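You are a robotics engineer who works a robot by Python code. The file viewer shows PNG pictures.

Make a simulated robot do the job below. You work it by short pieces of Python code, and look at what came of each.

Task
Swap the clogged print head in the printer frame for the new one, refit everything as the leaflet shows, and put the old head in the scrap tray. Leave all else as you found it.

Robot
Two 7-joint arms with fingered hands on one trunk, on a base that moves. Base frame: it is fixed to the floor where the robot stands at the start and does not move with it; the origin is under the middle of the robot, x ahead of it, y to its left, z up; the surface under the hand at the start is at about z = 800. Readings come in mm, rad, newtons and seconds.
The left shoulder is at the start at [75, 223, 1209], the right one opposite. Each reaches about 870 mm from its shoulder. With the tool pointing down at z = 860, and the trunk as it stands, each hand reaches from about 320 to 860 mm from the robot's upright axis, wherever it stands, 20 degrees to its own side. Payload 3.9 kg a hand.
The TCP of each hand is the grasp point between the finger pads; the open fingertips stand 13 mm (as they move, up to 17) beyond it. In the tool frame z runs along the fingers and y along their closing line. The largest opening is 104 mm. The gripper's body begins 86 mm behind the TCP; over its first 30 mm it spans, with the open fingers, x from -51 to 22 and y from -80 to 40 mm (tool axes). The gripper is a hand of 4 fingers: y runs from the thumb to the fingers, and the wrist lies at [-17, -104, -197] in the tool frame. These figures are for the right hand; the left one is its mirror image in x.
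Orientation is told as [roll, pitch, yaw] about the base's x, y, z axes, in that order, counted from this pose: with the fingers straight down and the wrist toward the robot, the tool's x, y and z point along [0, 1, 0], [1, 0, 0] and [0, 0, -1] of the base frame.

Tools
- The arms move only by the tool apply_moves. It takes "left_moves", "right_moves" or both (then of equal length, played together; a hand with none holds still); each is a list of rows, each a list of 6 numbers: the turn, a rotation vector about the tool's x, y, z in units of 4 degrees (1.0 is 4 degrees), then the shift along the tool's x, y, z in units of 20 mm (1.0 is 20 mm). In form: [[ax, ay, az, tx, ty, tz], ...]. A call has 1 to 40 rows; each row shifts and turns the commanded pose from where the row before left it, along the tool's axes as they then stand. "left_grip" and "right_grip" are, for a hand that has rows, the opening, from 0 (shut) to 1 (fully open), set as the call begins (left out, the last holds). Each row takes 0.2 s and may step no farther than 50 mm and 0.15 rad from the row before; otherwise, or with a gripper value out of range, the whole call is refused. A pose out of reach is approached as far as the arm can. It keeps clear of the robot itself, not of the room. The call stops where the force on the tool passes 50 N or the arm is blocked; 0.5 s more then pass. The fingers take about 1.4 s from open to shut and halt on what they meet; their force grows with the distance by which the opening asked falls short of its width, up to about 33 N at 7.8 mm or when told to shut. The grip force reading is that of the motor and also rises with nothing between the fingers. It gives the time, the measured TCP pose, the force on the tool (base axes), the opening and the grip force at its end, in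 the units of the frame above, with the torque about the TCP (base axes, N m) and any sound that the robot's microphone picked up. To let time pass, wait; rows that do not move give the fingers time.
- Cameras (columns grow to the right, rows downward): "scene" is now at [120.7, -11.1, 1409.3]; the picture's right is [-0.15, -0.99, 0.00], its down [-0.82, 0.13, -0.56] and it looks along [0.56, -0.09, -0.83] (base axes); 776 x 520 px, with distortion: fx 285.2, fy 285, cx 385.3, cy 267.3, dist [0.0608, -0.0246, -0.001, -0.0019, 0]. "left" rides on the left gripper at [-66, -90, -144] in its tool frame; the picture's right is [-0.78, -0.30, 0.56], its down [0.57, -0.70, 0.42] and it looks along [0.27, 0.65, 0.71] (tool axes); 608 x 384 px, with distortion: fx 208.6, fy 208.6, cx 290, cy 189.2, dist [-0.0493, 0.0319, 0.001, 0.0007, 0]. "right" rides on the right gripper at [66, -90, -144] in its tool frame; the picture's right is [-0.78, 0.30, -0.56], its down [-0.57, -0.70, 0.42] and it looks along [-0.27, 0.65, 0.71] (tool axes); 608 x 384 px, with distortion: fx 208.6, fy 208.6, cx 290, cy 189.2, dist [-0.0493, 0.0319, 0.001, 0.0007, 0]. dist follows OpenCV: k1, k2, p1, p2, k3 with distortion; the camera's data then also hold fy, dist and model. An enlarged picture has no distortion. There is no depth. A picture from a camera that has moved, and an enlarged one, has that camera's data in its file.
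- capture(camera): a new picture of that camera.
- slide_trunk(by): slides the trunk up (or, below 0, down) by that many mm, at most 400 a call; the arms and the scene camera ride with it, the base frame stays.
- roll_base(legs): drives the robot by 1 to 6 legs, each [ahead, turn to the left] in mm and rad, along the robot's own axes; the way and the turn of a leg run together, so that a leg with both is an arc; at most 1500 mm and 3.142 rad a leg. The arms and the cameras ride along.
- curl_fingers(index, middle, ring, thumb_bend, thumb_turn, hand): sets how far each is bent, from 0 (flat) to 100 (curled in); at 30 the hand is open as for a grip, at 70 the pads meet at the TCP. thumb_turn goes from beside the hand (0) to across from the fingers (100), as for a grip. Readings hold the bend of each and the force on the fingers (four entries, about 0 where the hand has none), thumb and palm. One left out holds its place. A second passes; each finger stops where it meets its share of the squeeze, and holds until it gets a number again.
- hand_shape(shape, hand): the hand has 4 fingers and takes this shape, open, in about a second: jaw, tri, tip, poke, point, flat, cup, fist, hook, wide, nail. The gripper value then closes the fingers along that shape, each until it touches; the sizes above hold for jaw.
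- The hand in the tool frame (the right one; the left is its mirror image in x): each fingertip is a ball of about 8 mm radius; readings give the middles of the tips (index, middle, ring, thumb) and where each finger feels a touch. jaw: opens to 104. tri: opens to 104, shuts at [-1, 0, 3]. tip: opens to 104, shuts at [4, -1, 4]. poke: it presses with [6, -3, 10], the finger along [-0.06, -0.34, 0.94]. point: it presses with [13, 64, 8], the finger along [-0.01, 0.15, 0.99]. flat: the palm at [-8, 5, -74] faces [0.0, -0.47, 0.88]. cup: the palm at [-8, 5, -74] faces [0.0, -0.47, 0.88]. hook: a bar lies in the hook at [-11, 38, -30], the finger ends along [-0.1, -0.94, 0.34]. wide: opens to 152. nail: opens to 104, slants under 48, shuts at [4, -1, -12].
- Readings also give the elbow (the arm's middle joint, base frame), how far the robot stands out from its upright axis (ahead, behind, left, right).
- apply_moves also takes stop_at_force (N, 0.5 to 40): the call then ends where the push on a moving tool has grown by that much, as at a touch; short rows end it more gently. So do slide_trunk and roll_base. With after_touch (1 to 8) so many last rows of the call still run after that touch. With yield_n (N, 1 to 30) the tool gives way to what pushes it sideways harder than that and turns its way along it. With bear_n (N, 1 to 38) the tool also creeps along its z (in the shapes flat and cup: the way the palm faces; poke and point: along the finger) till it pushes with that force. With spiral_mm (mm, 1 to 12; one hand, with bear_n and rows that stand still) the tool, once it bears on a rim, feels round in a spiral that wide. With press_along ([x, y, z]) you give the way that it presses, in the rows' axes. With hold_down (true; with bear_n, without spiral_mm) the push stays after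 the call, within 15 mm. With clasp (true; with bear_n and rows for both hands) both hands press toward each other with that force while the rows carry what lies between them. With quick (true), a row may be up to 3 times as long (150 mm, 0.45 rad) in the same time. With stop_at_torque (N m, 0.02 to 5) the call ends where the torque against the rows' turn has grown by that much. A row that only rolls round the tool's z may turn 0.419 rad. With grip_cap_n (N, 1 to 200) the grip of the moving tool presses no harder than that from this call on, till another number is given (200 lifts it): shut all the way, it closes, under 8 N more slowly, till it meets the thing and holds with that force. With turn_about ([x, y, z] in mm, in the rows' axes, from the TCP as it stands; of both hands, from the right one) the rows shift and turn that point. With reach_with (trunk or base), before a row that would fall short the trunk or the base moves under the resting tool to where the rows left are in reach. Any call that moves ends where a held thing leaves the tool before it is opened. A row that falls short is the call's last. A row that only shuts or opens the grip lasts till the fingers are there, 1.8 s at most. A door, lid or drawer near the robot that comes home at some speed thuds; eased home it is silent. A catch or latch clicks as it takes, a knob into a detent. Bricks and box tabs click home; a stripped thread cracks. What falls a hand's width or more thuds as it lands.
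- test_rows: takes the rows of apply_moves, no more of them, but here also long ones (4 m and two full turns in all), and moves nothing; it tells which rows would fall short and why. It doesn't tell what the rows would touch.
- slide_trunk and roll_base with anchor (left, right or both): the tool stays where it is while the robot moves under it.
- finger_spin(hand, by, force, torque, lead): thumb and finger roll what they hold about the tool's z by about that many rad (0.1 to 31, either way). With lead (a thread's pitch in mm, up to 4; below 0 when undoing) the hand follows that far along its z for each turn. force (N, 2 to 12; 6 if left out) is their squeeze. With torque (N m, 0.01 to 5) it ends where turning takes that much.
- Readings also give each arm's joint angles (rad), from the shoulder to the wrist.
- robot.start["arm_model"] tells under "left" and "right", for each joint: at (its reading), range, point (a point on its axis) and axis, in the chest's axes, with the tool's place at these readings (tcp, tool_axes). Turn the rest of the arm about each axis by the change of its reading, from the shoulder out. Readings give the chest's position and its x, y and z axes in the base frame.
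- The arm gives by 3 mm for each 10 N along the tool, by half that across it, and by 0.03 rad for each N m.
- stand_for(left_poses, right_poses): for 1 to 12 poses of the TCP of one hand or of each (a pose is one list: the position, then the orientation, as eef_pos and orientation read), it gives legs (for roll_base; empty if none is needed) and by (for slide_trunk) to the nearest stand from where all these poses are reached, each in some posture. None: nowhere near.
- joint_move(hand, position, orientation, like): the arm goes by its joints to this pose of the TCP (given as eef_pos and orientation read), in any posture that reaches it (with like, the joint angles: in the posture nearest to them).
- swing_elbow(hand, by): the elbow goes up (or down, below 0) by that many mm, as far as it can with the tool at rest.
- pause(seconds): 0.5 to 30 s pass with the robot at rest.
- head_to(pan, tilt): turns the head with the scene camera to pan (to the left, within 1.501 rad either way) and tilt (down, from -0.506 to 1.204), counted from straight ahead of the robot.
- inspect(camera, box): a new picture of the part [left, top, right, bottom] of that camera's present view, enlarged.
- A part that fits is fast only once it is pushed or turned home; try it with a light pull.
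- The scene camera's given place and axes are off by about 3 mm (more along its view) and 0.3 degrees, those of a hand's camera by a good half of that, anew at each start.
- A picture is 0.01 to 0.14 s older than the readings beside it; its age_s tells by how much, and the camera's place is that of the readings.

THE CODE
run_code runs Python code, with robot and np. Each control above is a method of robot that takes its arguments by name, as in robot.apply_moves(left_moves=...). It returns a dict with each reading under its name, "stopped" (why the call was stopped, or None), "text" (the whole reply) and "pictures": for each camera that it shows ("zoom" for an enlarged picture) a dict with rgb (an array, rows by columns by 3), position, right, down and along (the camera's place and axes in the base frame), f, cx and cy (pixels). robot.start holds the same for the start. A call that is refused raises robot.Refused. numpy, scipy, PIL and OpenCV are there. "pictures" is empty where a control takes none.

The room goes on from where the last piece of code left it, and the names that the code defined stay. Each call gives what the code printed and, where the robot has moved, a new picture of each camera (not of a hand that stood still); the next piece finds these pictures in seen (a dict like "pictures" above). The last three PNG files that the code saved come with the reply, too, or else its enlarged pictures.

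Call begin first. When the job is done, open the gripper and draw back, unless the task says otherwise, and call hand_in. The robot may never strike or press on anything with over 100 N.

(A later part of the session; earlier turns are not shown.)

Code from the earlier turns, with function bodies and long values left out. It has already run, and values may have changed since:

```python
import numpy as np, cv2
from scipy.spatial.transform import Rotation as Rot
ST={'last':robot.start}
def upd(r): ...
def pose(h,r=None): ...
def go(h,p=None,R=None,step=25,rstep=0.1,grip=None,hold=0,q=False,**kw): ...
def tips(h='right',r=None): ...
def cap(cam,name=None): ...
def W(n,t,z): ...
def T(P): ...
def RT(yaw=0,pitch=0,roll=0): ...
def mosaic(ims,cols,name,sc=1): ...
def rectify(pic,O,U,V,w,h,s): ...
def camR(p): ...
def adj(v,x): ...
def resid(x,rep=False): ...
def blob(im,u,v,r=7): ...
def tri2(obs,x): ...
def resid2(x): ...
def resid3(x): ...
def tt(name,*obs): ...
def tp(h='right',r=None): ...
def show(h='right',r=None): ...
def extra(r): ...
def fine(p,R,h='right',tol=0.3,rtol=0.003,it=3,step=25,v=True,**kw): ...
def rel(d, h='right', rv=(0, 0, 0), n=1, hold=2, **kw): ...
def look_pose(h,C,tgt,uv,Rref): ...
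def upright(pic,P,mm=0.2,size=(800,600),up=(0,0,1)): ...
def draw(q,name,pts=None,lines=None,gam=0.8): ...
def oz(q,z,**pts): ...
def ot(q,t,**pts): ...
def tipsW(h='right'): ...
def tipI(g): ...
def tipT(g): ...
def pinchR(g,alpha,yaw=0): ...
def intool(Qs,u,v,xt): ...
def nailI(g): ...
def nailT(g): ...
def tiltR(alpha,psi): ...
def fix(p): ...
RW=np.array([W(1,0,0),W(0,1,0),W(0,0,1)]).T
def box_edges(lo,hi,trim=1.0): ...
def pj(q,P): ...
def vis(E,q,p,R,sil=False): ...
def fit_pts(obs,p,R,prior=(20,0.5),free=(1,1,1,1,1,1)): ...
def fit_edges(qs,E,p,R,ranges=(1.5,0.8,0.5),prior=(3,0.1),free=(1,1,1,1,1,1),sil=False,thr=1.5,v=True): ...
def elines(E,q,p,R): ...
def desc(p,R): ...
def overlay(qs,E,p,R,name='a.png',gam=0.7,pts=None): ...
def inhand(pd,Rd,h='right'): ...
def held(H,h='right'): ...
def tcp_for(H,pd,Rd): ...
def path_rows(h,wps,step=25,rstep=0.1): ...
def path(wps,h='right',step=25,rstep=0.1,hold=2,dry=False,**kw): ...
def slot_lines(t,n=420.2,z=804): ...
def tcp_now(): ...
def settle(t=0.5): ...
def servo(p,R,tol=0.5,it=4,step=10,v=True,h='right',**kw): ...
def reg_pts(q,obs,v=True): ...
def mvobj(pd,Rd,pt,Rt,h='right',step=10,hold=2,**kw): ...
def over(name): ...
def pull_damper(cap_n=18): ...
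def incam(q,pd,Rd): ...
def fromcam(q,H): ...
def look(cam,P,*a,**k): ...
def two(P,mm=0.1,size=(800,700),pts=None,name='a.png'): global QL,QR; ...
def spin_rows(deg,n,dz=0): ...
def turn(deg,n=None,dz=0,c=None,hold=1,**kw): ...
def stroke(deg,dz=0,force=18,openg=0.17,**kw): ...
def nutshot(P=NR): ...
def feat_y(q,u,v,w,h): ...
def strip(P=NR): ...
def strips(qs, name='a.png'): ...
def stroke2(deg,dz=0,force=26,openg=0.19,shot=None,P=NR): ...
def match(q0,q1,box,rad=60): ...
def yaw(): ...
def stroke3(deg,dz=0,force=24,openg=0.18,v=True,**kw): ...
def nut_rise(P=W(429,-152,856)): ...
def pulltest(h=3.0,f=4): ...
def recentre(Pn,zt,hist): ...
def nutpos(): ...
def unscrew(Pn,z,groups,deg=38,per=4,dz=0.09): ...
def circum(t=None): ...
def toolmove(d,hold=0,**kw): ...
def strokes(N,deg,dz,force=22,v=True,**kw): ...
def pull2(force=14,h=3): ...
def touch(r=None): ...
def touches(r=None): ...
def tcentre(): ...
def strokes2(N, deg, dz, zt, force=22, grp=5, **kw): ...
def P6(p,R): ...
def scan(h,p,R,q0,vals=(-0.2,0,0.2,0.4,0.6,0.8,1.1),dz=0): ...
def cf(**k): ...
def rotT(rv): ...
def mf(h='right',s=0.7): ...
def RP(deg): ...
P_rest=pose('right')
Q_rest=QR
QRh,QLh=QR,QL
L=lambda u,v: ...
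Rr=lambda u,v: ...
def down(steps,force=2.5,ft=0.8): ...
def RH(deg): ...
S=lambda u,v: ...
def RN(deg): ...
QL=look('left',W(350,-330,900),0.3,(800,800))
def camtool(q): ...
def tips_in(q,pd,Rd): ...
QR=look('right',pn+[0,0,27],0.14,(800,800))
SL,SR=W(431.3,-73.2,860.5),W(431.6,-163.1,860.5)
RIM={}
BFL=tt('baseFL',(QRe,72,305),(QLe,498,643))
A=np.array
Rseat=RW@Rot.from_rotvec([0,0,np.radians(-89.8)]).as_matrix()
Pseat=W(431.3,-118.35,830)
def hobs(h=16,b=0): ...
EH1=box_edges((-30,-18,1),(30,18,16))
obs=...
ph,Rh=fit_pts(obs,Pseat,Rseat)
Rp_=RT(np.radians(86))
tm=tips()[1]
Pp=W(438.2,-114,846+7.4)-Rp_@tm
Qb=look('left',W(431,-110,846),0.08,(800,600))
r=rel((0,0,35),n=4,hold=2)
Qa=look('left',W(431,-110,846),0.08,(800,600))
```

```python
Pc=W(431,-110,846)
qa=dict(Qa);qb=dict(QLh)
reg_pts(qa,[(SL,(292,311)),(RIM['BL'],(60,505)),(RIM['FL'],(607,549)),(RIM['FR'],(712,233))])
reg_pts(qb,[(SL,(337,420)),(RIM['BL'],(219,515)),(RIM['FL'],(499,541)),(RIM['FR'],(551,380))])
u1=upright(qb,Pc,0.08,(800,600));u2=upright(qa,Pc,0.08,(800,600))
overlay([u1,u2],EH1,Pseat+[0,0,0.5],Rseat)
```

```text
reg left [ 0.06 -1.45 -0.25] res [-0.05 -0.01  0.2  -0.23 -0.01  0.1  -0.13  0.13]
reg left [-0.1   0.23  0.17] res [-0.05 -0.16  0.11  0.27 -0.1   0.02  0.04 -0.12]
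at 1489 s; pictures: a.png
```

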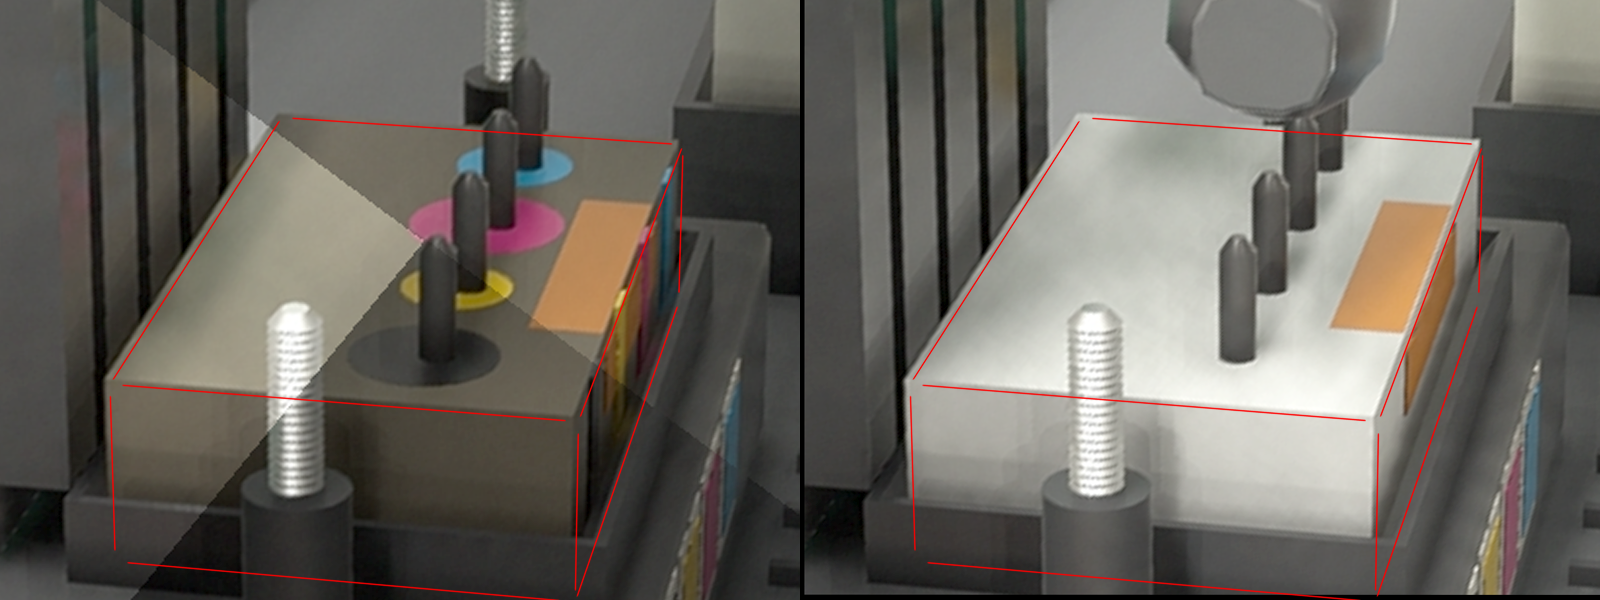

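```python
p,R=pose('right')
r=path([(p+[0,0,72],R)],hold=0)
r=upd(robot.apply_moves(right_moves=[[0]*6],grip_cap_n=14))
cf(index=24,middle=25,ring=15,thumb_bend=22)
r=path([(W(440,-250,960),RP(45)),(W(420,-420,960),RP(0))],hold=0)
r=path([(W(375,-490,930),RP(-50)),(W(352,-524,880),RP(-90)),(P_rest[0]+[0,0,22],P_rest[1])],hold=2);print(r['right_joint angles'],T(np.array(r['right_elbow'])),r['right_fingertips'])
QR=look('right',W(352,-524,815),0.18,(900,800))
EP=box_edges((-52,-14,0),(52,14,3))
Rpr=RW@Rot.from_rotvec([0,0,-np.pi/2]).as_matrix()
pp,Rpp=fit_edges([QR],EP,W(352,-524,811),Rpr,ranges=(3,1.5,0.8,0.5),free=(1,1,0,0,0,1));print(T(pp),np.degrees(Rot.from_matrix(RW.T@Rpp).as_rotvec()))
print(tips_in(QR,pp,Rpp))
overlay([QR],EP,pp,Rpp,pts=list(tipsW()))
```

```text
right ntz [ 426.08 -131.54  957.2 ] ori [-0.004, 0.006, 1.501] F [0.21 0.24 0.  ] Tq [ 0.   -0.04 -0.02] gap 102.1 gf 0.1 ff [0.0, 0.0, 0.0, 0.1, 0.0, 0.0] stop None | right joints allow a turn about the tool's z of: [2.094, -2.793]
[25.0, 40.0, 15.0, 22.0, 98.0] gap 118.2 [[12.7, 66.2, -0.1], [-11.0, 45.6, 6.6], [-37.9, 80.4, -9.1], [-1.4, -66.6, -2.0]] ff [0.0, 0.0, 0.0, 0.1, 0.0, 0.0] gf 0.1 |  []
right ntz [ 418.3  -421.14  960.  ] ori [-0.016, -0.02, 0.002] F [ 0.35 -0.7   0.4 ] Tq [-0.    0.02  0.  ] gap 118.1 gf 0.0 ff [0.0, 0.0, 0.1, 0.0, 0.0, 0.1] stop None | right joints allow a turn about the tool's z of: [2.269, -3.491]
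right ntz [ 353.78 -524.93  841.2 ] ori [-0.021, -0.021, -1.56] F [-0.08  0.58  0.5 ] Tq [0.01 0.01 0.01] gap 118.1 gf 0.1 ff [0.0, 0.0, 0.1, 0.0, 0.1, 0.0] stop None | right joints allow a turn about the tool's z of: [0.349, -4.712]
[0.33, 0.885, -0.67, 1.887, 0.258, -1.772, 1.843] [  -4.4  -463.46 1026.1 ] [[12.7, 66.2, -0.1], [-11.4, 68.1, 2.7], [-37.9, 80.4, -9.1], [-1.4, -66.6, -2.0]]
edge fit n 317 median mm 0.067
[ 350.68 -524.09  811.  ] [ -0.    -0.   -90.12]
[[ 68.2  17.3  31. ]
 [ 70.4  -6.8  28.8]
 [ 82.7 -32.9  41.4]
 [-64.5   1.8  30.5]]
at 1499 s; pictures: scene, right, a.png
```

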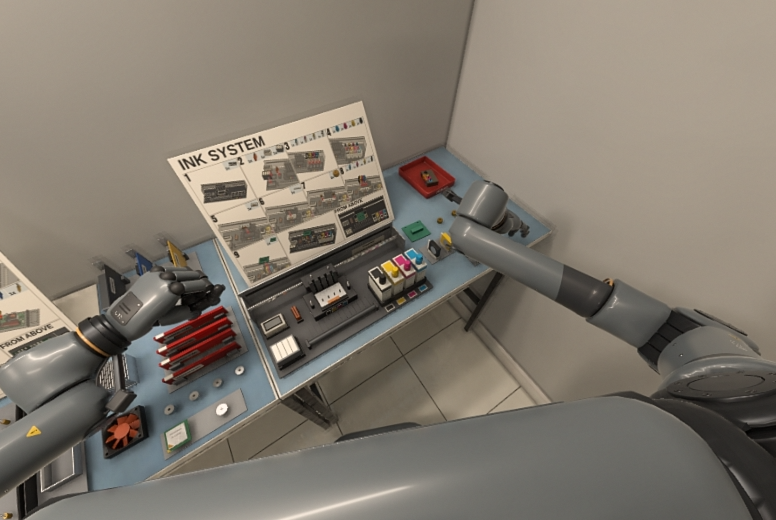

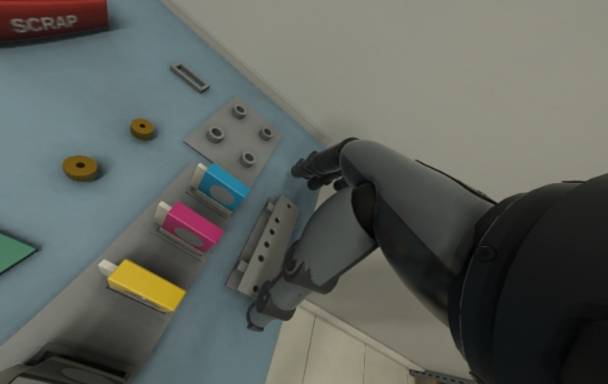

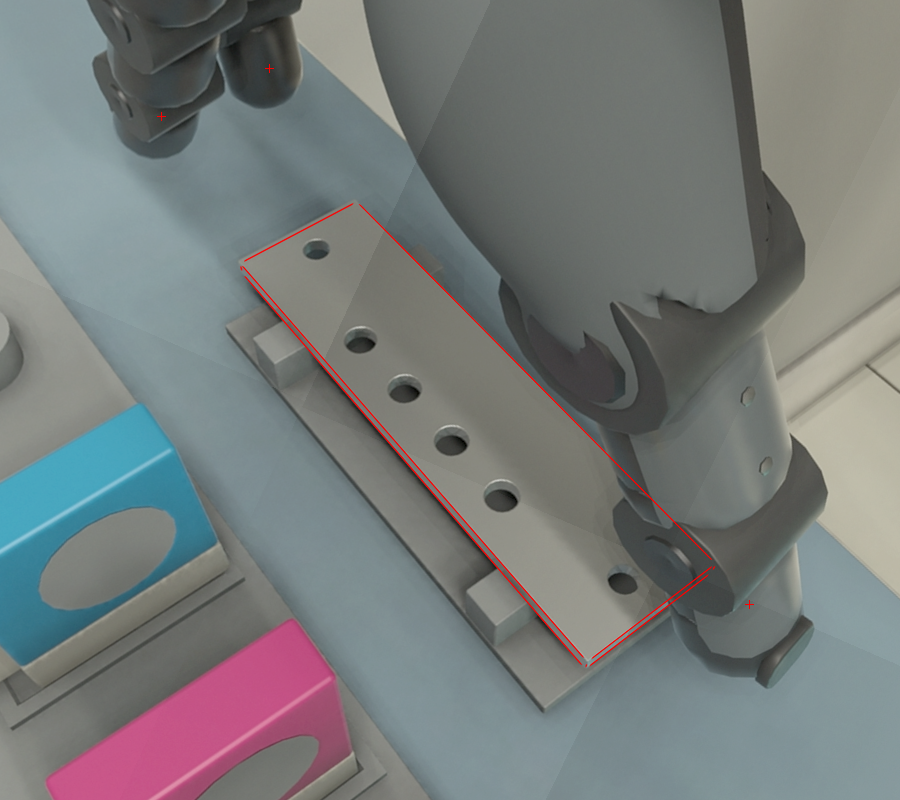

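```python
PH={'sA':(45,0,3),'h1':(21,5.9,3),'h2':(7,5.9,3),'h3':(-7,5.9,3),'h4':(-21,5.9,3),'sB':(-45,0,3),'cA':(52,14,3),'cB':(52,-14,3),'cC':(-52,14,3),'cD':(-52,-14,3)}
def pobs(q,**k): return [(q,PH[a],np.array(b,float)) for a,b in k.items()]
pp,Rpp=fit_pts(pobs(QR,sA=(316,249),h1=(360,339),h2=(404,388),h3=(451,440),h4=(501,495),sB=(623,579),cA=(239,263),cB=(355,200),cC=(586,660)),pp,Rpp,free=(1,1,1,0,0,1))
print(T(pp),np.degrees(Rot.from_matrix(RW.T@Rpp).as_rotvec()));print(tips_in(QR,pp,Rpp))
p0_,R0_=fit_pts(pobs(Q_rest,sA=(314,255),h1=(357,339),h2=(400,385),h3=(447,435),h4=(498,490),cA=(240,269),cB=(356,214),cC=(586,654)),pp,Rpp,free=(1,1,1,0,0,1))
print(T(p0_),np.degrees(Rot.from_matrix(RW.T@R0_).as_rotvec()))
pt_,Rt_=camtool(Q_rest);tp0=np.array([[12.5,55.2,3.8],[-11,55.5,5.1],[0.1,-62,1.1]]);print(np.round((pt_+tp0@Rt_.T-p0_)@R0_,1))
pt1,Rt1=camtool(QR)
print('tool in plate frame before',(pt_-p0_)@R0_,np.degrees(Rot.from_matrix(R0_.T@Rt_).as_euler('xyz')),'now',(pt1-pp)@Rpp,np.degrees(Rot.from_matrix(Rpp.T@Rt1).as_euler('xyz')))
```

```text
pt rms mm 0.16
[ 350.96 -524.18  811.66] [ -0.    -0.   -90.09]
[[ 68.1  17.   30.3]
 [ 70.3  -7.1  28.1]
 [ 82.6 -33.2  40.7]
 [-64.6   1.5  29.8]]
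pt rms mm 0.34
[ 350.98 -525.27  811.41] [ -0.    -0.   -90.33]
[[ 58.3  14.    3.5]
 [ 58.8  -9.5   2.7]
 [-58.8   0.7   4.5]]
tool in plate frame before [3.15 1.14 6.61] [179.03   1.25  90.47] now [ 2.03  3.61 29.15] [178.82   1.22  90.59]
at 1499 s; pictures: none, as the robot has not moved
```

```python
r=rel((-4.0,-0.5,-17),rv=np.radians([-0.5,0,-0.9]),n=3,hold=2,stop_at_force=2.5);show()
cf(index=27,middle=27,thumb_bend=25)
QR=look('right',W(352,-524,815),0.18,(900,800))
pp2,Rpp2=fit_edges([QR],EP,pp,Rpp,ranges=(2,1,0.5),free=(1,1,1,0,0,1));print(T(pp2),np.degrees(Rot.from_matrix(RW.T@Rpp2).as_rotvec()))
print(tips_in(QR,pp2,Rpp2));pt1,Rt1=camtool(QR);print((pt1-pp2)@Rpp2,np.degrees(Rot.from_matrix(Rpp2.T@Rt1).as_euler('xyz')))
overlay([QR],EP,pp2,Rpp2,pts=list(tipsW()))
```

```text
right ntz [ 350.85 -525.4   823.9 ] ori [-0.018, -0.022, -1.577] F [0.15 0.59 0.2 ] Tq [0.   0.   0.01] gap 118.1 gf 0.1 ff [0.0, 0.0, 0.1, 0.0, 0.0, 0.1] stop None | right joints allow a turn about the tool's z of: [1.047, -1.745]
[28.0, 27.0, 15.0, 23.0, 98.0] gap 110.7 [[12.3, 60.5, 2.6], [-11.3, 63.3, 3.5], [-37.9, 80.4, -9.1], [-0.5, -64.5, -0.1]] ff [0.0, 0.0, 0.0, 0.0, 0.0, 0.1] gf 0.1 |  []
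edge fit n 263 median mm 0.036
[ 350.52 -525.18  813.76] [  0.     0.   -89.99]
[[ 63.4  11.8  10.3]
 [ 66.  -11.8  10. ]
 [ 82.7 -38.3  23.5]
 [-61.7  -0.1  10.5]]
[ 2.76 -0.02 11.82] [178.73   1.23  89.57]
at 1501 s; pictures: scene, right, a.png
```

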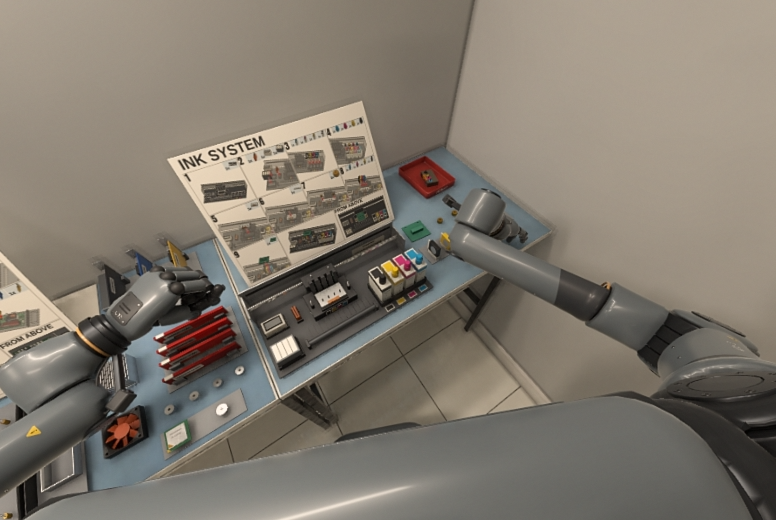

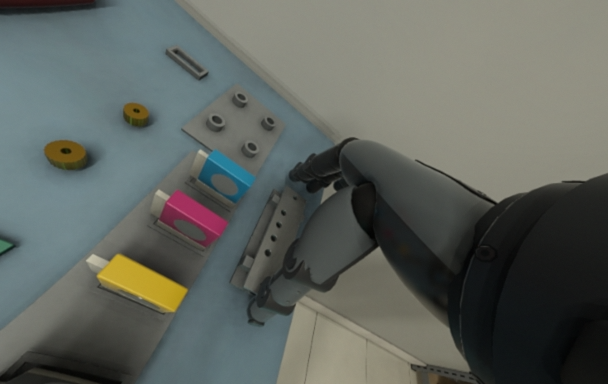

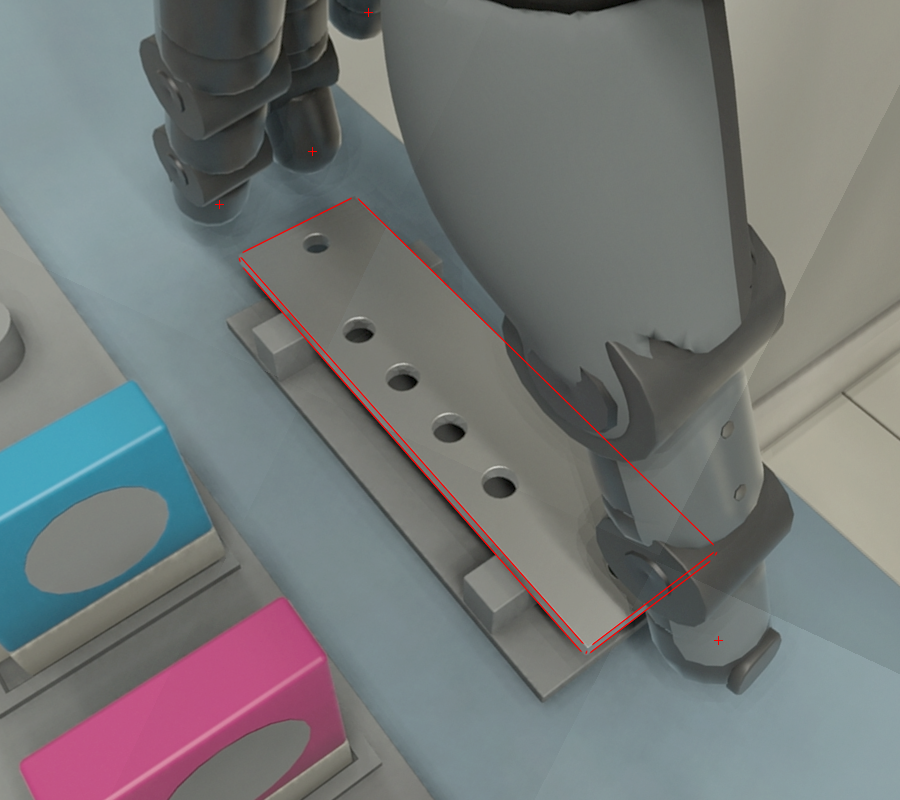

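```python
r=rel((0,0,-7.6),n=4,hold=2,stop_at_force=2.5);show()
cf(index=30,middle=30,thumb_bend=28)
cf(index=42,middle=42,thumb_bend=55)
print(mf(),ST['last']['right_finger forces'],touches());show()
r=rel((0,0,14),n=4,hold=2);show();print(touches())
QR=look('right',W(352,-524,828),0.16,(900,800))
pp3,Rpp3=fit_edges([QR],EP,pp2+[0,0,13],Rpp2,ranges=(2.5,1.2,0.6));print(T(pp3),np.degrees(Rot.from_matrix(RW.T@Rpp3).as_euler('xyz')))
print(tips_in(QR,pp3,Rpp3))
overlay([QR],EP,pp3,Rpp3,pts=list(tipsW()))
```

```text
right ntz [ 349.96 -527.19  815.4 ] ori [-0.02, -0.022, -1.577] F [-0.33  0.25  0.2 ] Tq [-0.04 -0.02 -0.03] gap 112.7 gf 0.3 ff [0.0, 0.0, 0.0, 0.1, 0.1, 0.1] stop None | right joints allow a turn about the tool's z of: [1.047, -1.745]
[32.0, 30.0, 15.0, 20.0, 98.0] gap 103.6 [[11.9, 58.0, 3.3], [-10.6, 59.5, 3.9], [-37.9, 80.4, -9.1], [0.6, -60.0, 1.6]] ff [2.0, 0.0, 0.0, 0.0, 2.2, 0.0] gf 2.0 |  ['right_touch: [[12.1, 51.1, 2.4], -, -, [0.2, -53.2, 0.3]]']
[34.0, 33.0, 15.0, 32.0, 97.0] gap 103.0 [[11.9, 56.1, 2.1], [-10.9, 54.9, 3.4], [-37.9, 80.4, -9.1], [0.4, -60.4, 0.8]] ff [1.9, 4.2, 0.0, 0.1, 5.8, 0.0] gf 5.7 |  ['right_touch: [[12.3, 50.5, 2.0], [-10.3, 49.0, 3.8], -, [0.4, -53.8, 0.5]]']
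[-0.21 -0.76  1.72] [2.0, 4.7, 0.0, 0.0, 6.2, 0.0] [[12.0, 50.0, 2.4], [-10.8, 49.6, 3.7], None, [1.1, -53.5, 1.5]]
right ntz [ 348.69 -527.62  817.  ] ori [-0.019, -0.021, -1.578] F [ 0.84 -0.58  2.1 ] Tq [0.11 0.01 0.01] gap 102.9 gf 6.5 ff [2.0, 4.7, 0.0, 0.0, 6.2, 0.0] stop None | 
right ntz [ 349.82 -527.02  829.6 ] ori [-0.022, -0.023, -1.577] F [ 0.67 -0.73 -0.4 ] Tq [0.02 0.02 0.01] gap 102.5 gf 5.8 ff [1.8, 4.2, 0.0, 0.0, 5.8, 0.0] stop None | right joints allow a turn about the tool's z of: [1.047, -4.712]
[[12.0, 49.1, 2.3], [-11.1, 49.2, 3.3], None, [1.0, -54.7, 2.0]]
edge fit n 228 median mm 0.169
[ 352.92 -524.77  827.  ] [ -4.01   1.04 -90.5 ]
[[ 59.8  10.2   3.7]
 [ 58.7 -12.5   1.3]
 [ 83.7 -40.1  13.4]
 [-56.6  -1.2  -0.2]]
at 1507 s; pictures: scene, right, a.png
```

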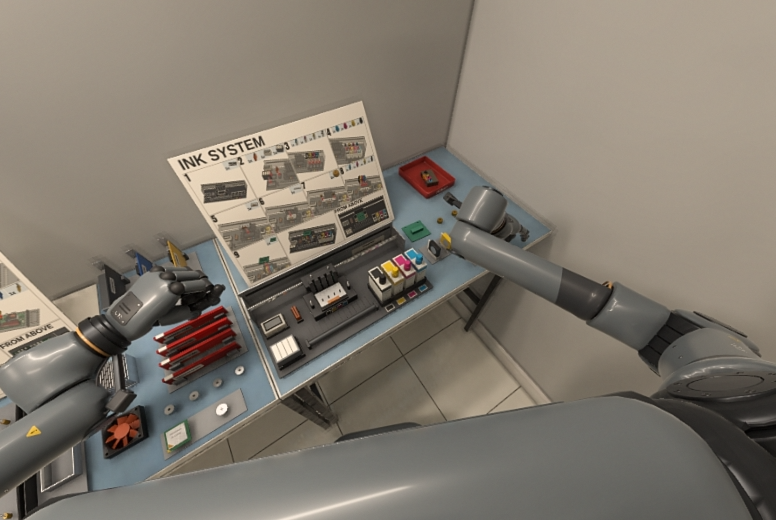

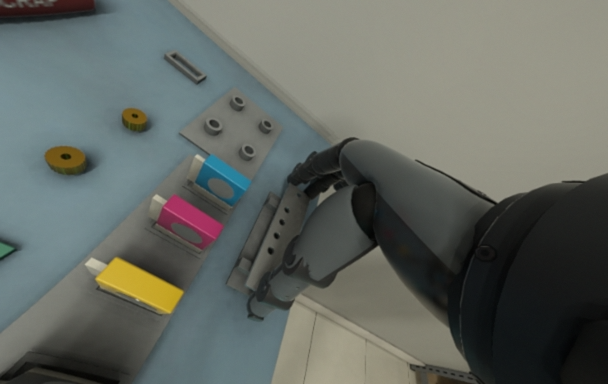

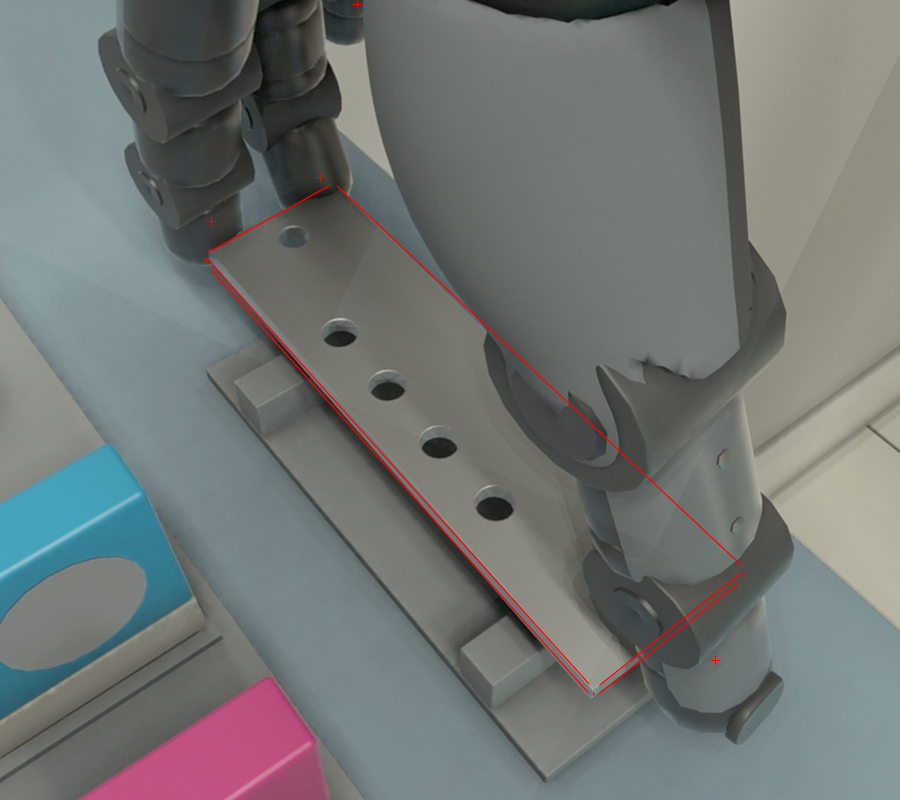

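```python
r=path([(W(352,-524,880),RP(-90)),(W(375,-490,930),RP(-50)),(W(420,-420,960),RP(0))],step=14,rstep=0.07,hold=0);print(touches())
r=path([(W(440,-250,960),RP(45)),(W(429,-115.5,950),RP(90))],step=14,rstep=0.07,hold=1);print(touches(),r['right_joint angles'],r['right_elbow'])
if r['right_elbow'][2]>1100:
    r=upd(robot.swing_elbow(hand='right',by=float(1075-r['right_elbow'][2])));print(r['right_joint angles'],r['right_elbow'])
r=go('right',W(430.5,-115.5,873),RP(90),step=10,hold=2,q=True,stop_at_force=2);show();print(touches())
two(W(431.4,-115,860),mm=0.16,size=(800,800))
```

```text
right ntz [ 421.04 -420.59  959.9 ] ori [-0.022, -0.028, 0.002] F [ 0.37  1.36 -0.2 ] Tq [-0.03  0.    0.01] gap 102.5 gf 6.3 ff [1.9, 4.3, 0.0, 0.0, 6.0, 0.0] stop None | right joints allow a turn about the tool's z of: [2.269, -3.491]
[[12.4, 50.7, 3.5], [-11.5, 49.3, 4.4], None, [0.8, -55.2, 1.9]]
right ntz [ 427.37 -114.77  948.8 ] ori [-0.015, -0.019, 1.578] F [-0.55  0.24 -0.5 ] Tq [-0.01 -0.01  0.02] gap 102.5 gf 5.7 ff [1.9, 4.4, 0.1, 0.1, 5.9, 0.1] stop None | right joints allow a turn about the tool's z of: [3.142, -2.618]
[[12.6, 49.4, 2.8], [-10.9, 49.6, 3.7], None, [1.0, -54.8, 1.6]] [0.942, 0.625, -0.902, 1.941, 1.583, -1.311, -0.684] [327.5, -331.2, 1089.8]
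right ntz [ 431.75 -116.23  872.2 ] ori [-0.015, -0.019, 1.578] F [-1.21 -0.02 -0.6 ] Tq [-0.01 -0.03 -0.03] gap 102.5 gf 6.0 ff [1.9, 4.3, 0.0, 0.0, 5.9, 0.1] stop None | right joints allow a turn about the tool's z of: [2.443, -2.618]
[[11.8, 49.8, 3.0], [-11.0, 48.7, 3.5], None, [0.6, -55.3, 2.2]]
at 1522 s; pictures: scene, right, a.png
```

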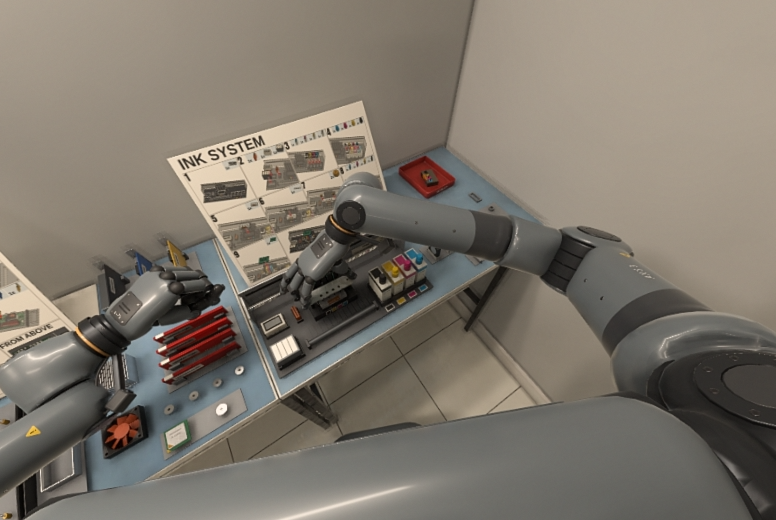

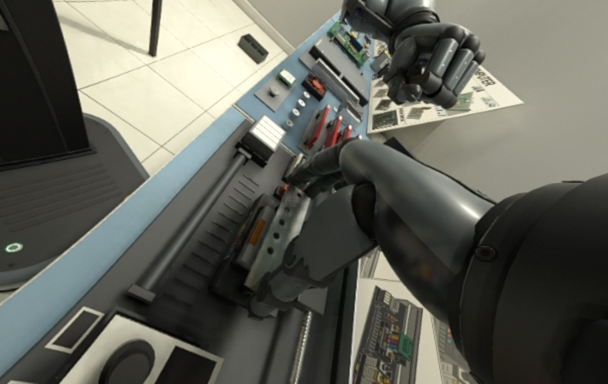

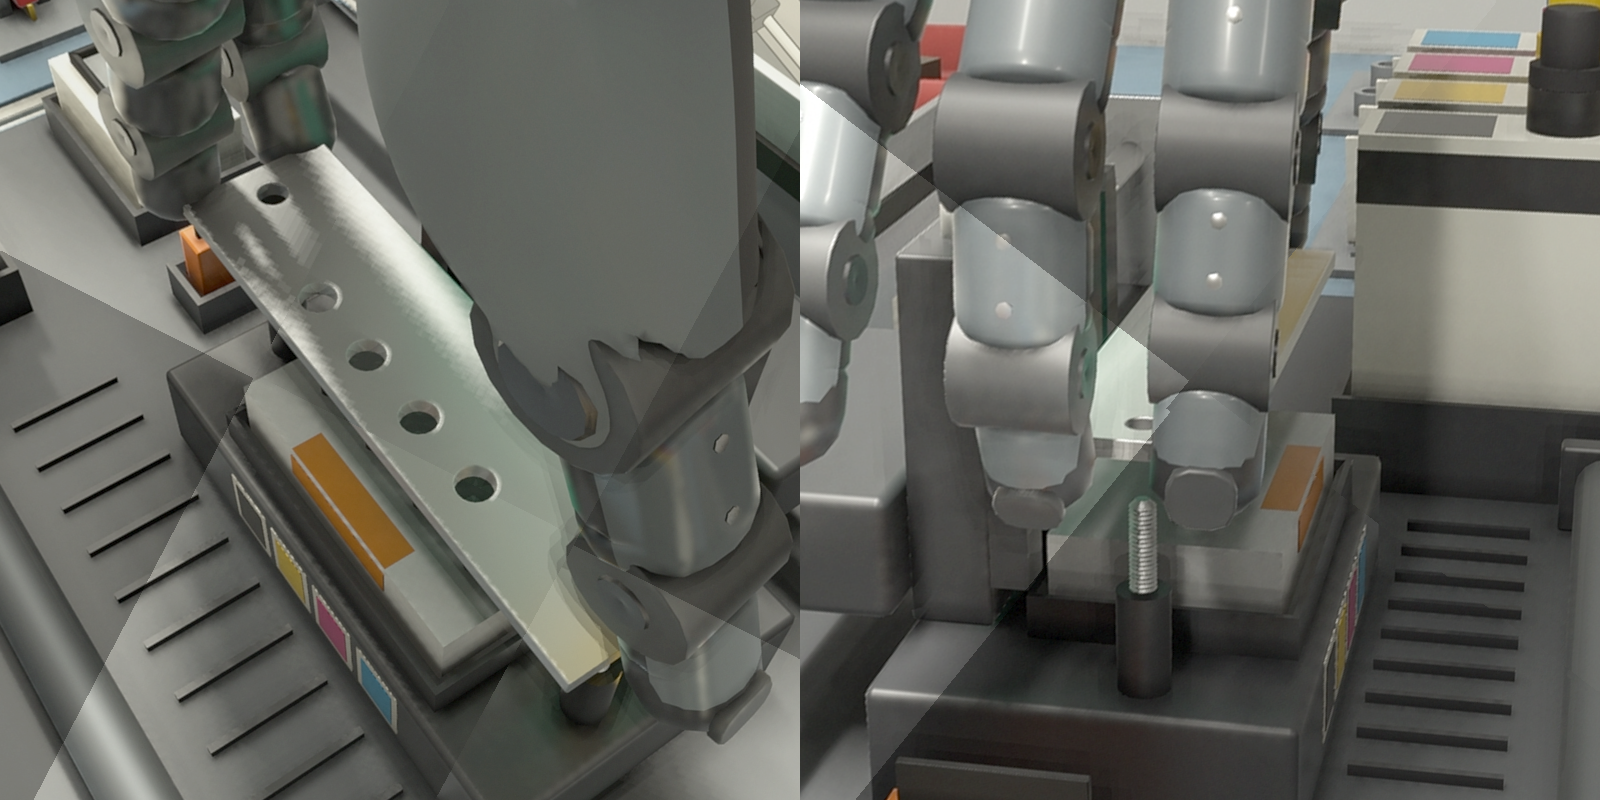

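```python
HFL,HFR,HBL=W(413.41,-88.65,846.85),W(413.72,-148.52,846.7),W(449.49,-88.47,846.75)
reg_pts(QR,[(HFR,(443,650)),(HFL,(247,390)),(BFL,(167,372)),(RIM['FR'],(440,697))])
reg_pts(QL,[(SL,(343,497)),(RIM['BL'],(227,596)),(BFL,(500,733)),(HFR,(534,414)),(HBL,(248,533))])
Rps=RW@Rot.from_rotvec([0,0,np.radians(90.2)]).as_matrix();Pps=W(431.45,-118.15,846.5)
ob=pobs(QR,sA=(271,193),h1=(321,296),h2=(368,353),h3=(421,416),h4=(477,483),cA=(185,207),cB=(323,145),cC=(566,684))+pobs(QL,sA=(341,423),cC=(533,251))
pq,Rq=fit_pts(ob,Pps+[0,0,22],Rps);print(T(pq),np.degrees(Rot.from_matrix(RW.T@Rq@Rps.T@RW).as_rotvec()))
print('stud holes',T(pq+Rq@A(PH['sA'])),T(pq+Rq@A(PH['sB'])));print(tips_in(QR,pq,Rq));HP=incam(QR,pq,Rq)
overlay([QR,QL],EP,pq,Rq,pts=[pq+Rq@A(PH[k]) for k in('sA','h1','h2','h3','h4','sB')])
```

```text
reg right [-2.27  1.21 -0.73] res [ 0.42  0.03 -0.5  -0.38  0.4   0.37 -0.38 -0.01]
reg left [ 0.4  -2.27 -0.7 ] res [ 0.03  0.1   0.18 -0.3  -0.62 -0.15  0.37  0.1   0.04  0.25]
pt rms mm 0.46
[ 431.34 -117.76  867.59] [ 0.1  -1.36 -0.35]
stud holes [431.39 -72.76 870.66] [ 431.15 -162.76  870.51]
[[ 59.5  11.5   3.7]
 [ 58.5 -11.3   2.2]
 [ 84.  -38.1  15. ]
 [-56.9  -1.    2.8]]
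at 1522 s; pictures: a.png
```

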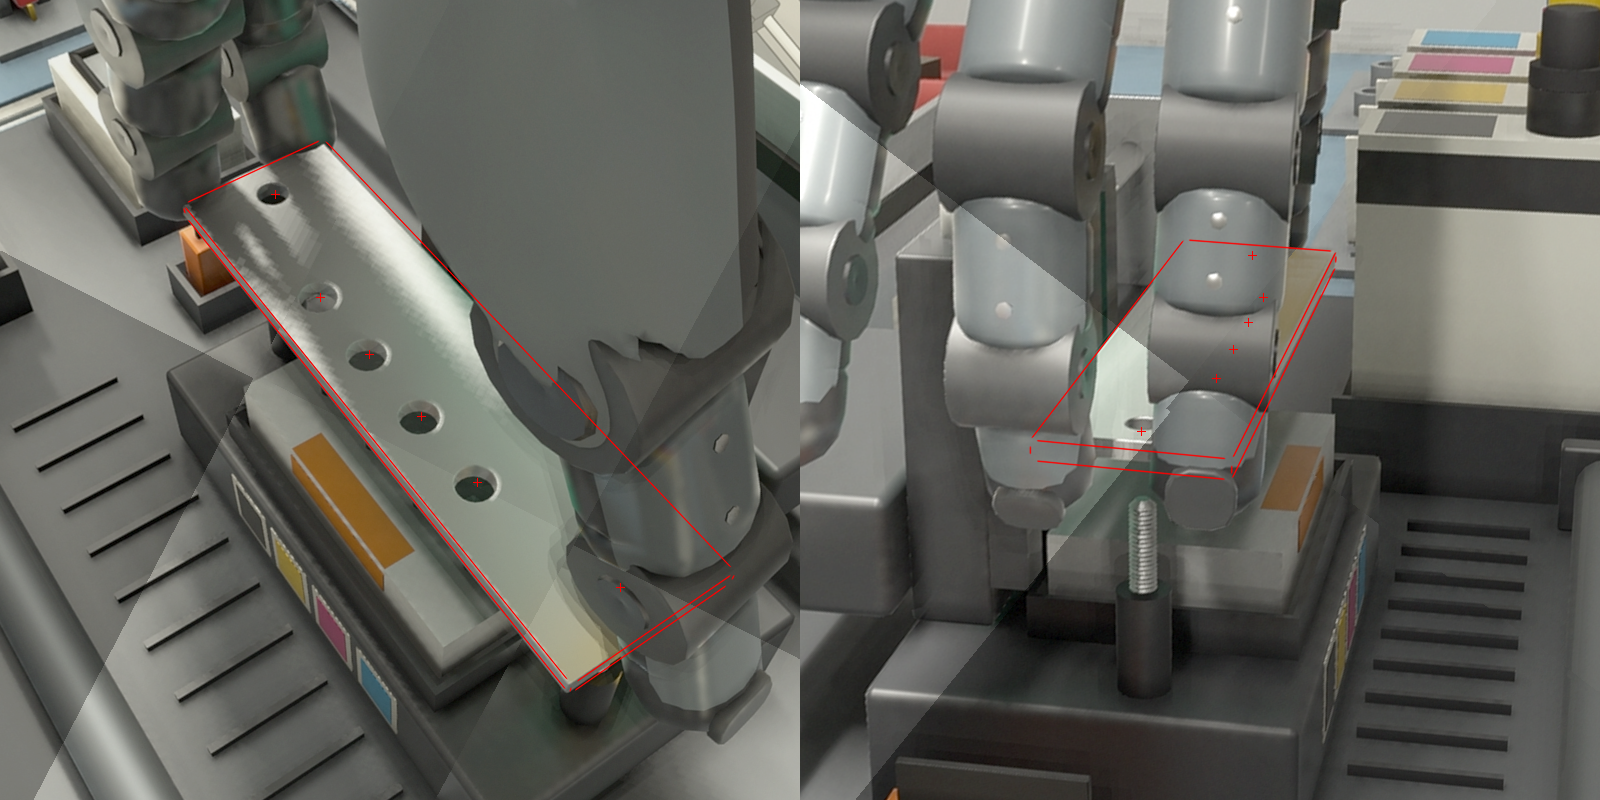

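```python
r=rel((0.1,-0.2,-5),rv=np.radians([-0.3,1.0,0.3]),n=3,hold=2,stop_at_force=1.5);show()
for i in range(6):
    r=rel((0,0,-1.2),n=1,hold=2,stop_at_force=1.5)
    F=T(np.array(r.get('right_mean force',r['right_force'])))
    print(tp()[0],F,r['right_wrist_torque'],r['right_finger forces'],r['stopped'],touches())
    if r['stopped'] or F[2]>0.6: break
two(W(431.4,-115,855),mm=0.16,size=(800,800))
```

```text
right ntz [ 431.68 -115.66  867.5 ] ori [-0.006, -0.016, 1.576] F [-0.24 -0.55 -0.2 ] Tq [-0.04 -0.01  0.02] gap 102.5 gf 6.1 ff [2.0, 4.4, 0.1, 0.0, 5.9, 0.0] stop None | right joints allow a turn about the tool's z of: [2.443, -2.618]
[ 431.37 -115.85  867.1 ] [-0.42  0.28 -0.67] [0.0, 0.01, -0.02] [2.0, 4.3, 0.0, 0.0, 5.9, 0.0] None [[12.1, 49.8, 3.4], [-11.1, 48.9, 4.4], None, [1.5, -55.0, 2.1]]
[ 433.02 -115.58  866.1 ] [ 0.2  -0.05 -0.75] [0.01, 0.01, 0.01] [1.9, 4.3, 0.0, 0.1, 5.8, 0.0] None [[11.8, 50.0, 2.5], [-11.6, 49.0, 4.9], None, [0.9, -55.2, 1.1]]
[ 431.08 -114.52  864.  ] [ 0.16 -0.05 -0.54] [0.01, 0.0, -0.01] [2.0, 4.3, 0.0, 0.1, 5.8, 0.0] None [[12.4, 50.4, 3.1], [-11.5, 49.0, 4.3], None, [1.6, -55.0, 2.5]]
[ 432.29 -115.49  863.4 ] [ 0.2   0.28 -0.6 ] [0.04, 0.0, -0.02] [1.9, 4.2, 0.1, 0.0, 6.0, 0.0] None [[12.3, 49.7, 2.8], [-11.0, 49.6, 3.4], None, [0.7, -55.2, 2.3]]
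[ 432.71 -116.54  862.4 ] [ 0.09  0.21 -0.85] [-0.03, 0.01, -0.01] [1.8, 4.3, 0.0, 0.1, 5.9, 0.1] None [[11.7, 50.1, 3.1], [-11.5, 48.5, 4.3], None, [1.5, -55.5, 2.1]]
[ 432.56 -116.37  861.4 ] [ 0.49 -0.17 -0.81] [-0.03, -0.02, 0.02] [1.9, 4.3, 0.1, 0.0, 5.8, 0.0] None [[12.4, 50.3, 2.5], [-11.0, 48.4, 4.3], None, [1.3, -55.5, 2.1]]
at 1528 s; pictures: scene, right, a.png
```

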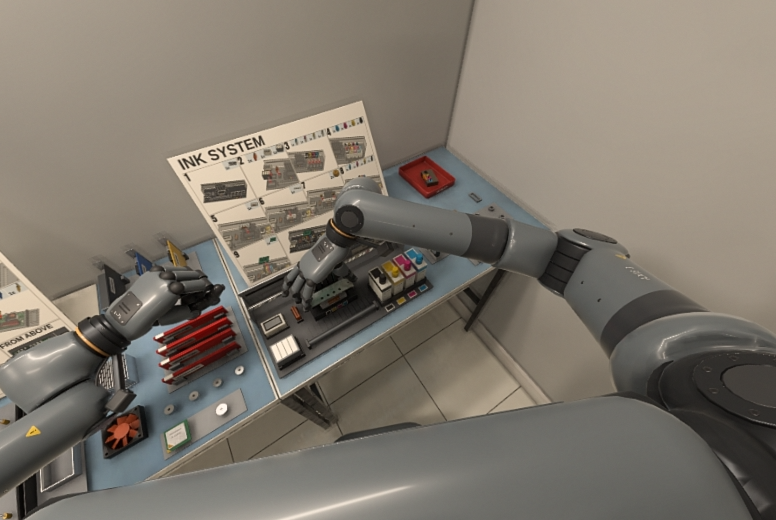

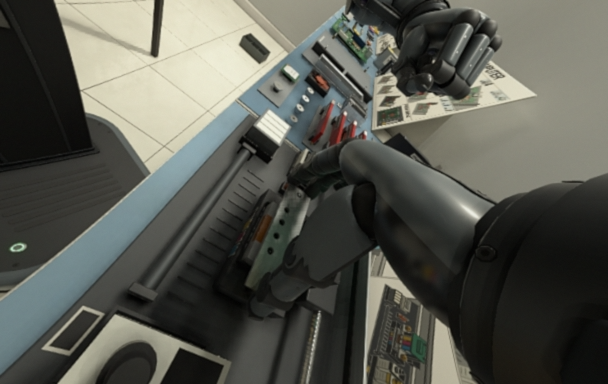

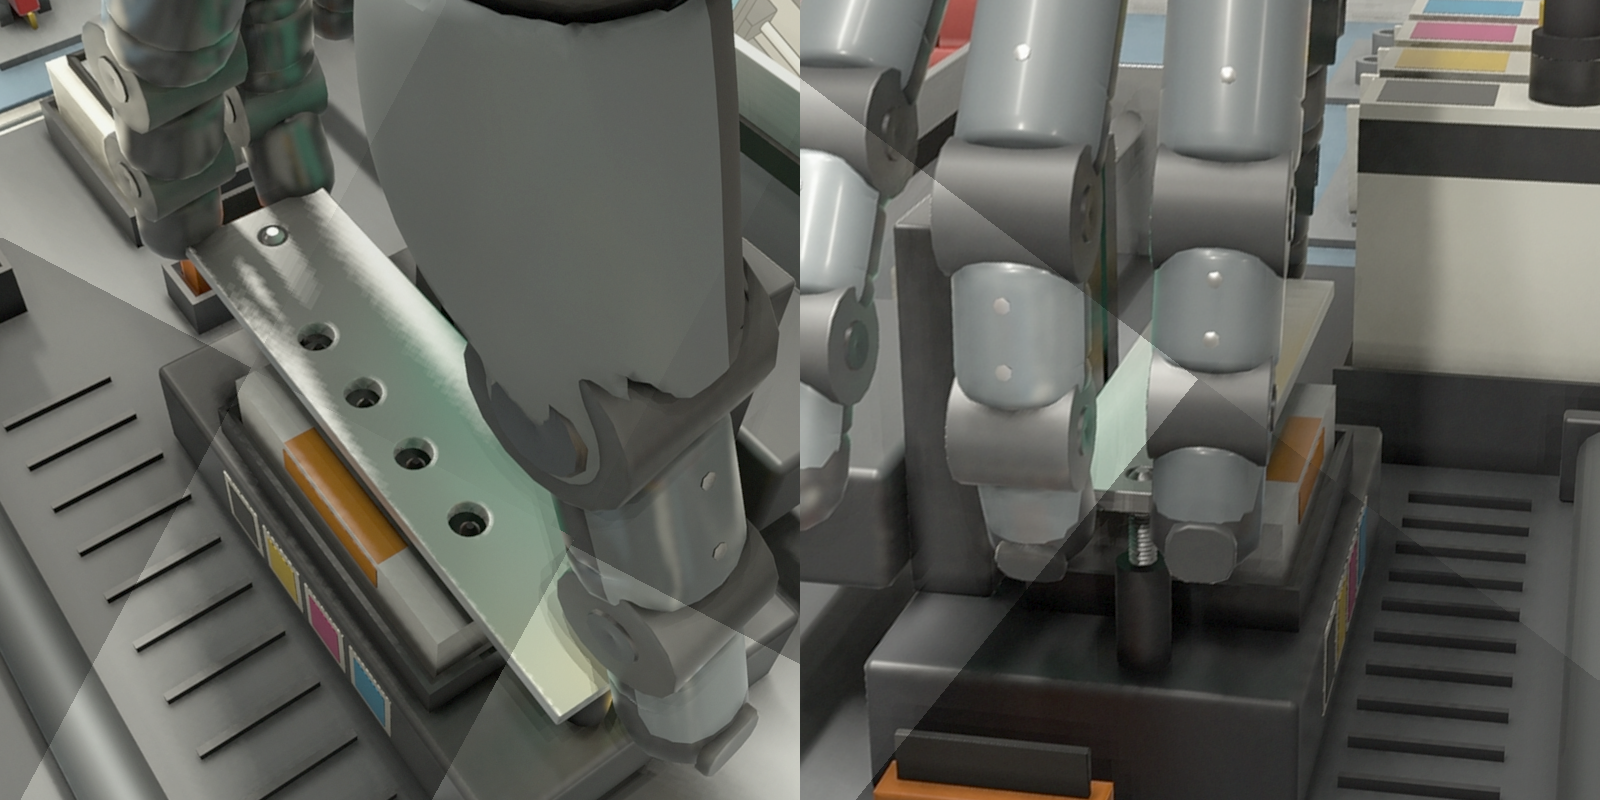

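```python
for i in range(12):
    r=rel((0,0,-1.5 if i<5 else -0.8),n=1,hold=2,stop_at_force=2.5)
    F=T(np.array(r.get('right_mean force',r['right_force'])))
    print(tp()[0],F,r['right_wrist_torque'],r['right_finger forces'],r['stopped'],'heard' in r['text'] and extra(r),touches())
    if r['stopped'] or F[2]>2.0: break
two(W(431.4,-115,850),mm=0.16,size=(800,800))
```

```text
[ 430.42 -116.53  859.9 ] [ 0.3  -0.06 -0.08] [-0.01, 0.02, 0.05] [1.8, 4.4, 0.1, 0.0, 5.9, 0.0] None False [[12.0, 49.5, 2.9], [-10.8, 49.1, 3.6], None, [0.1, -54.8, 2.0]]
[ 431.18 -114.79  857.5 ] [ 0.38  0.32 -0.69] [-0.01, -0.01, 0.02] [1.7, 4.3, 0.0, 0.0, 5.8, 0.0] None False [[12.3, 50.2, 3.1], [-10.5, 49.5, 3.6], None, [-0.3, -55.7, 2.3]]
[ 432.25 -115.58  855.7 ] [-0.01 -0.14 -0.39] [0.03, -0.04, 0.0] [1.9, 4.3, 0.0, 0.1, 5.9, 0.0] None False [[11.6, 50.0, 3.3], [-11.7, 49.3, 3.7], None, [0.3, -54.8, 1.4]]
[ 431.6  -115.08  854.9 ] [ 0.67  0.17 -0.51] [0.03, 0.02, 0.03] [1.8, 4.3, 0.0, 0.1, 5.9, 0.0] None False [[12.3, 49.7, 2.7], [-11.0, 49.0, 4.7], None, [-0.3, -54.7, 1.6]]
[ 432.11 -116.17  852.8 ] [ 0.5   0.04 -0.7 ] [0.0, 0.03, 0.05] [1.8, 4.3, 0.0, 0.1, 5.8, 0.0] None False [[11.9, 50.4, 3.1], [-11.1, 48.5, 3.5], None, [0.1, -55.4, 2.4]]
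[ 432.67 -115.87  852.9 ] [ 0.27 -0.14 -0.45] [-0.01, 0.01, -0.01] [1.9, 4.3, 0.0, 0.1, 5.8, 0.1] None False [[12.0, 51.1, 3.0], [-10.9, 48.8, 4.2], None, [1.3, -55.0, 1.9]]
[ 432.8  -115.82  852.5 ] [-0.02  0.18 -0.97] [0.02, -0.01, -0.03] [1.9, 4.3, 0.0, 0.1, 5.8, 0.0] None False [[12.3, 49.5, 3.1], [-10.4, 49.4, 3.7], None, [0.9, -54.5, 2.2]]
[ 432.19 -115.99  850.3 ] [-0.26 -0.17  0.49] [-0.03, -0.03, 0.0] [1.7, 4.3, 0.0, 0.1, 6.2, 0.1] None False [[11.8, 50.1, 2.8], [-11.0, 48.7, 3.7], None, [1.4, -54.7, 1.3]]
[ 433.03 -115.81  850.8 ] [0.33 0.36 2.22] [-0.06, 0.0, -0.02] [1.7, 4.0, 0.0, 0.1, 6.4, 0.0] None False [[11.4, 49.1, 2.9], [-11.5, 49.3, 4.0], None, [-0.7, -54.7, 0.8]]
at 1535 s; pictures: scene, right, a.png
```

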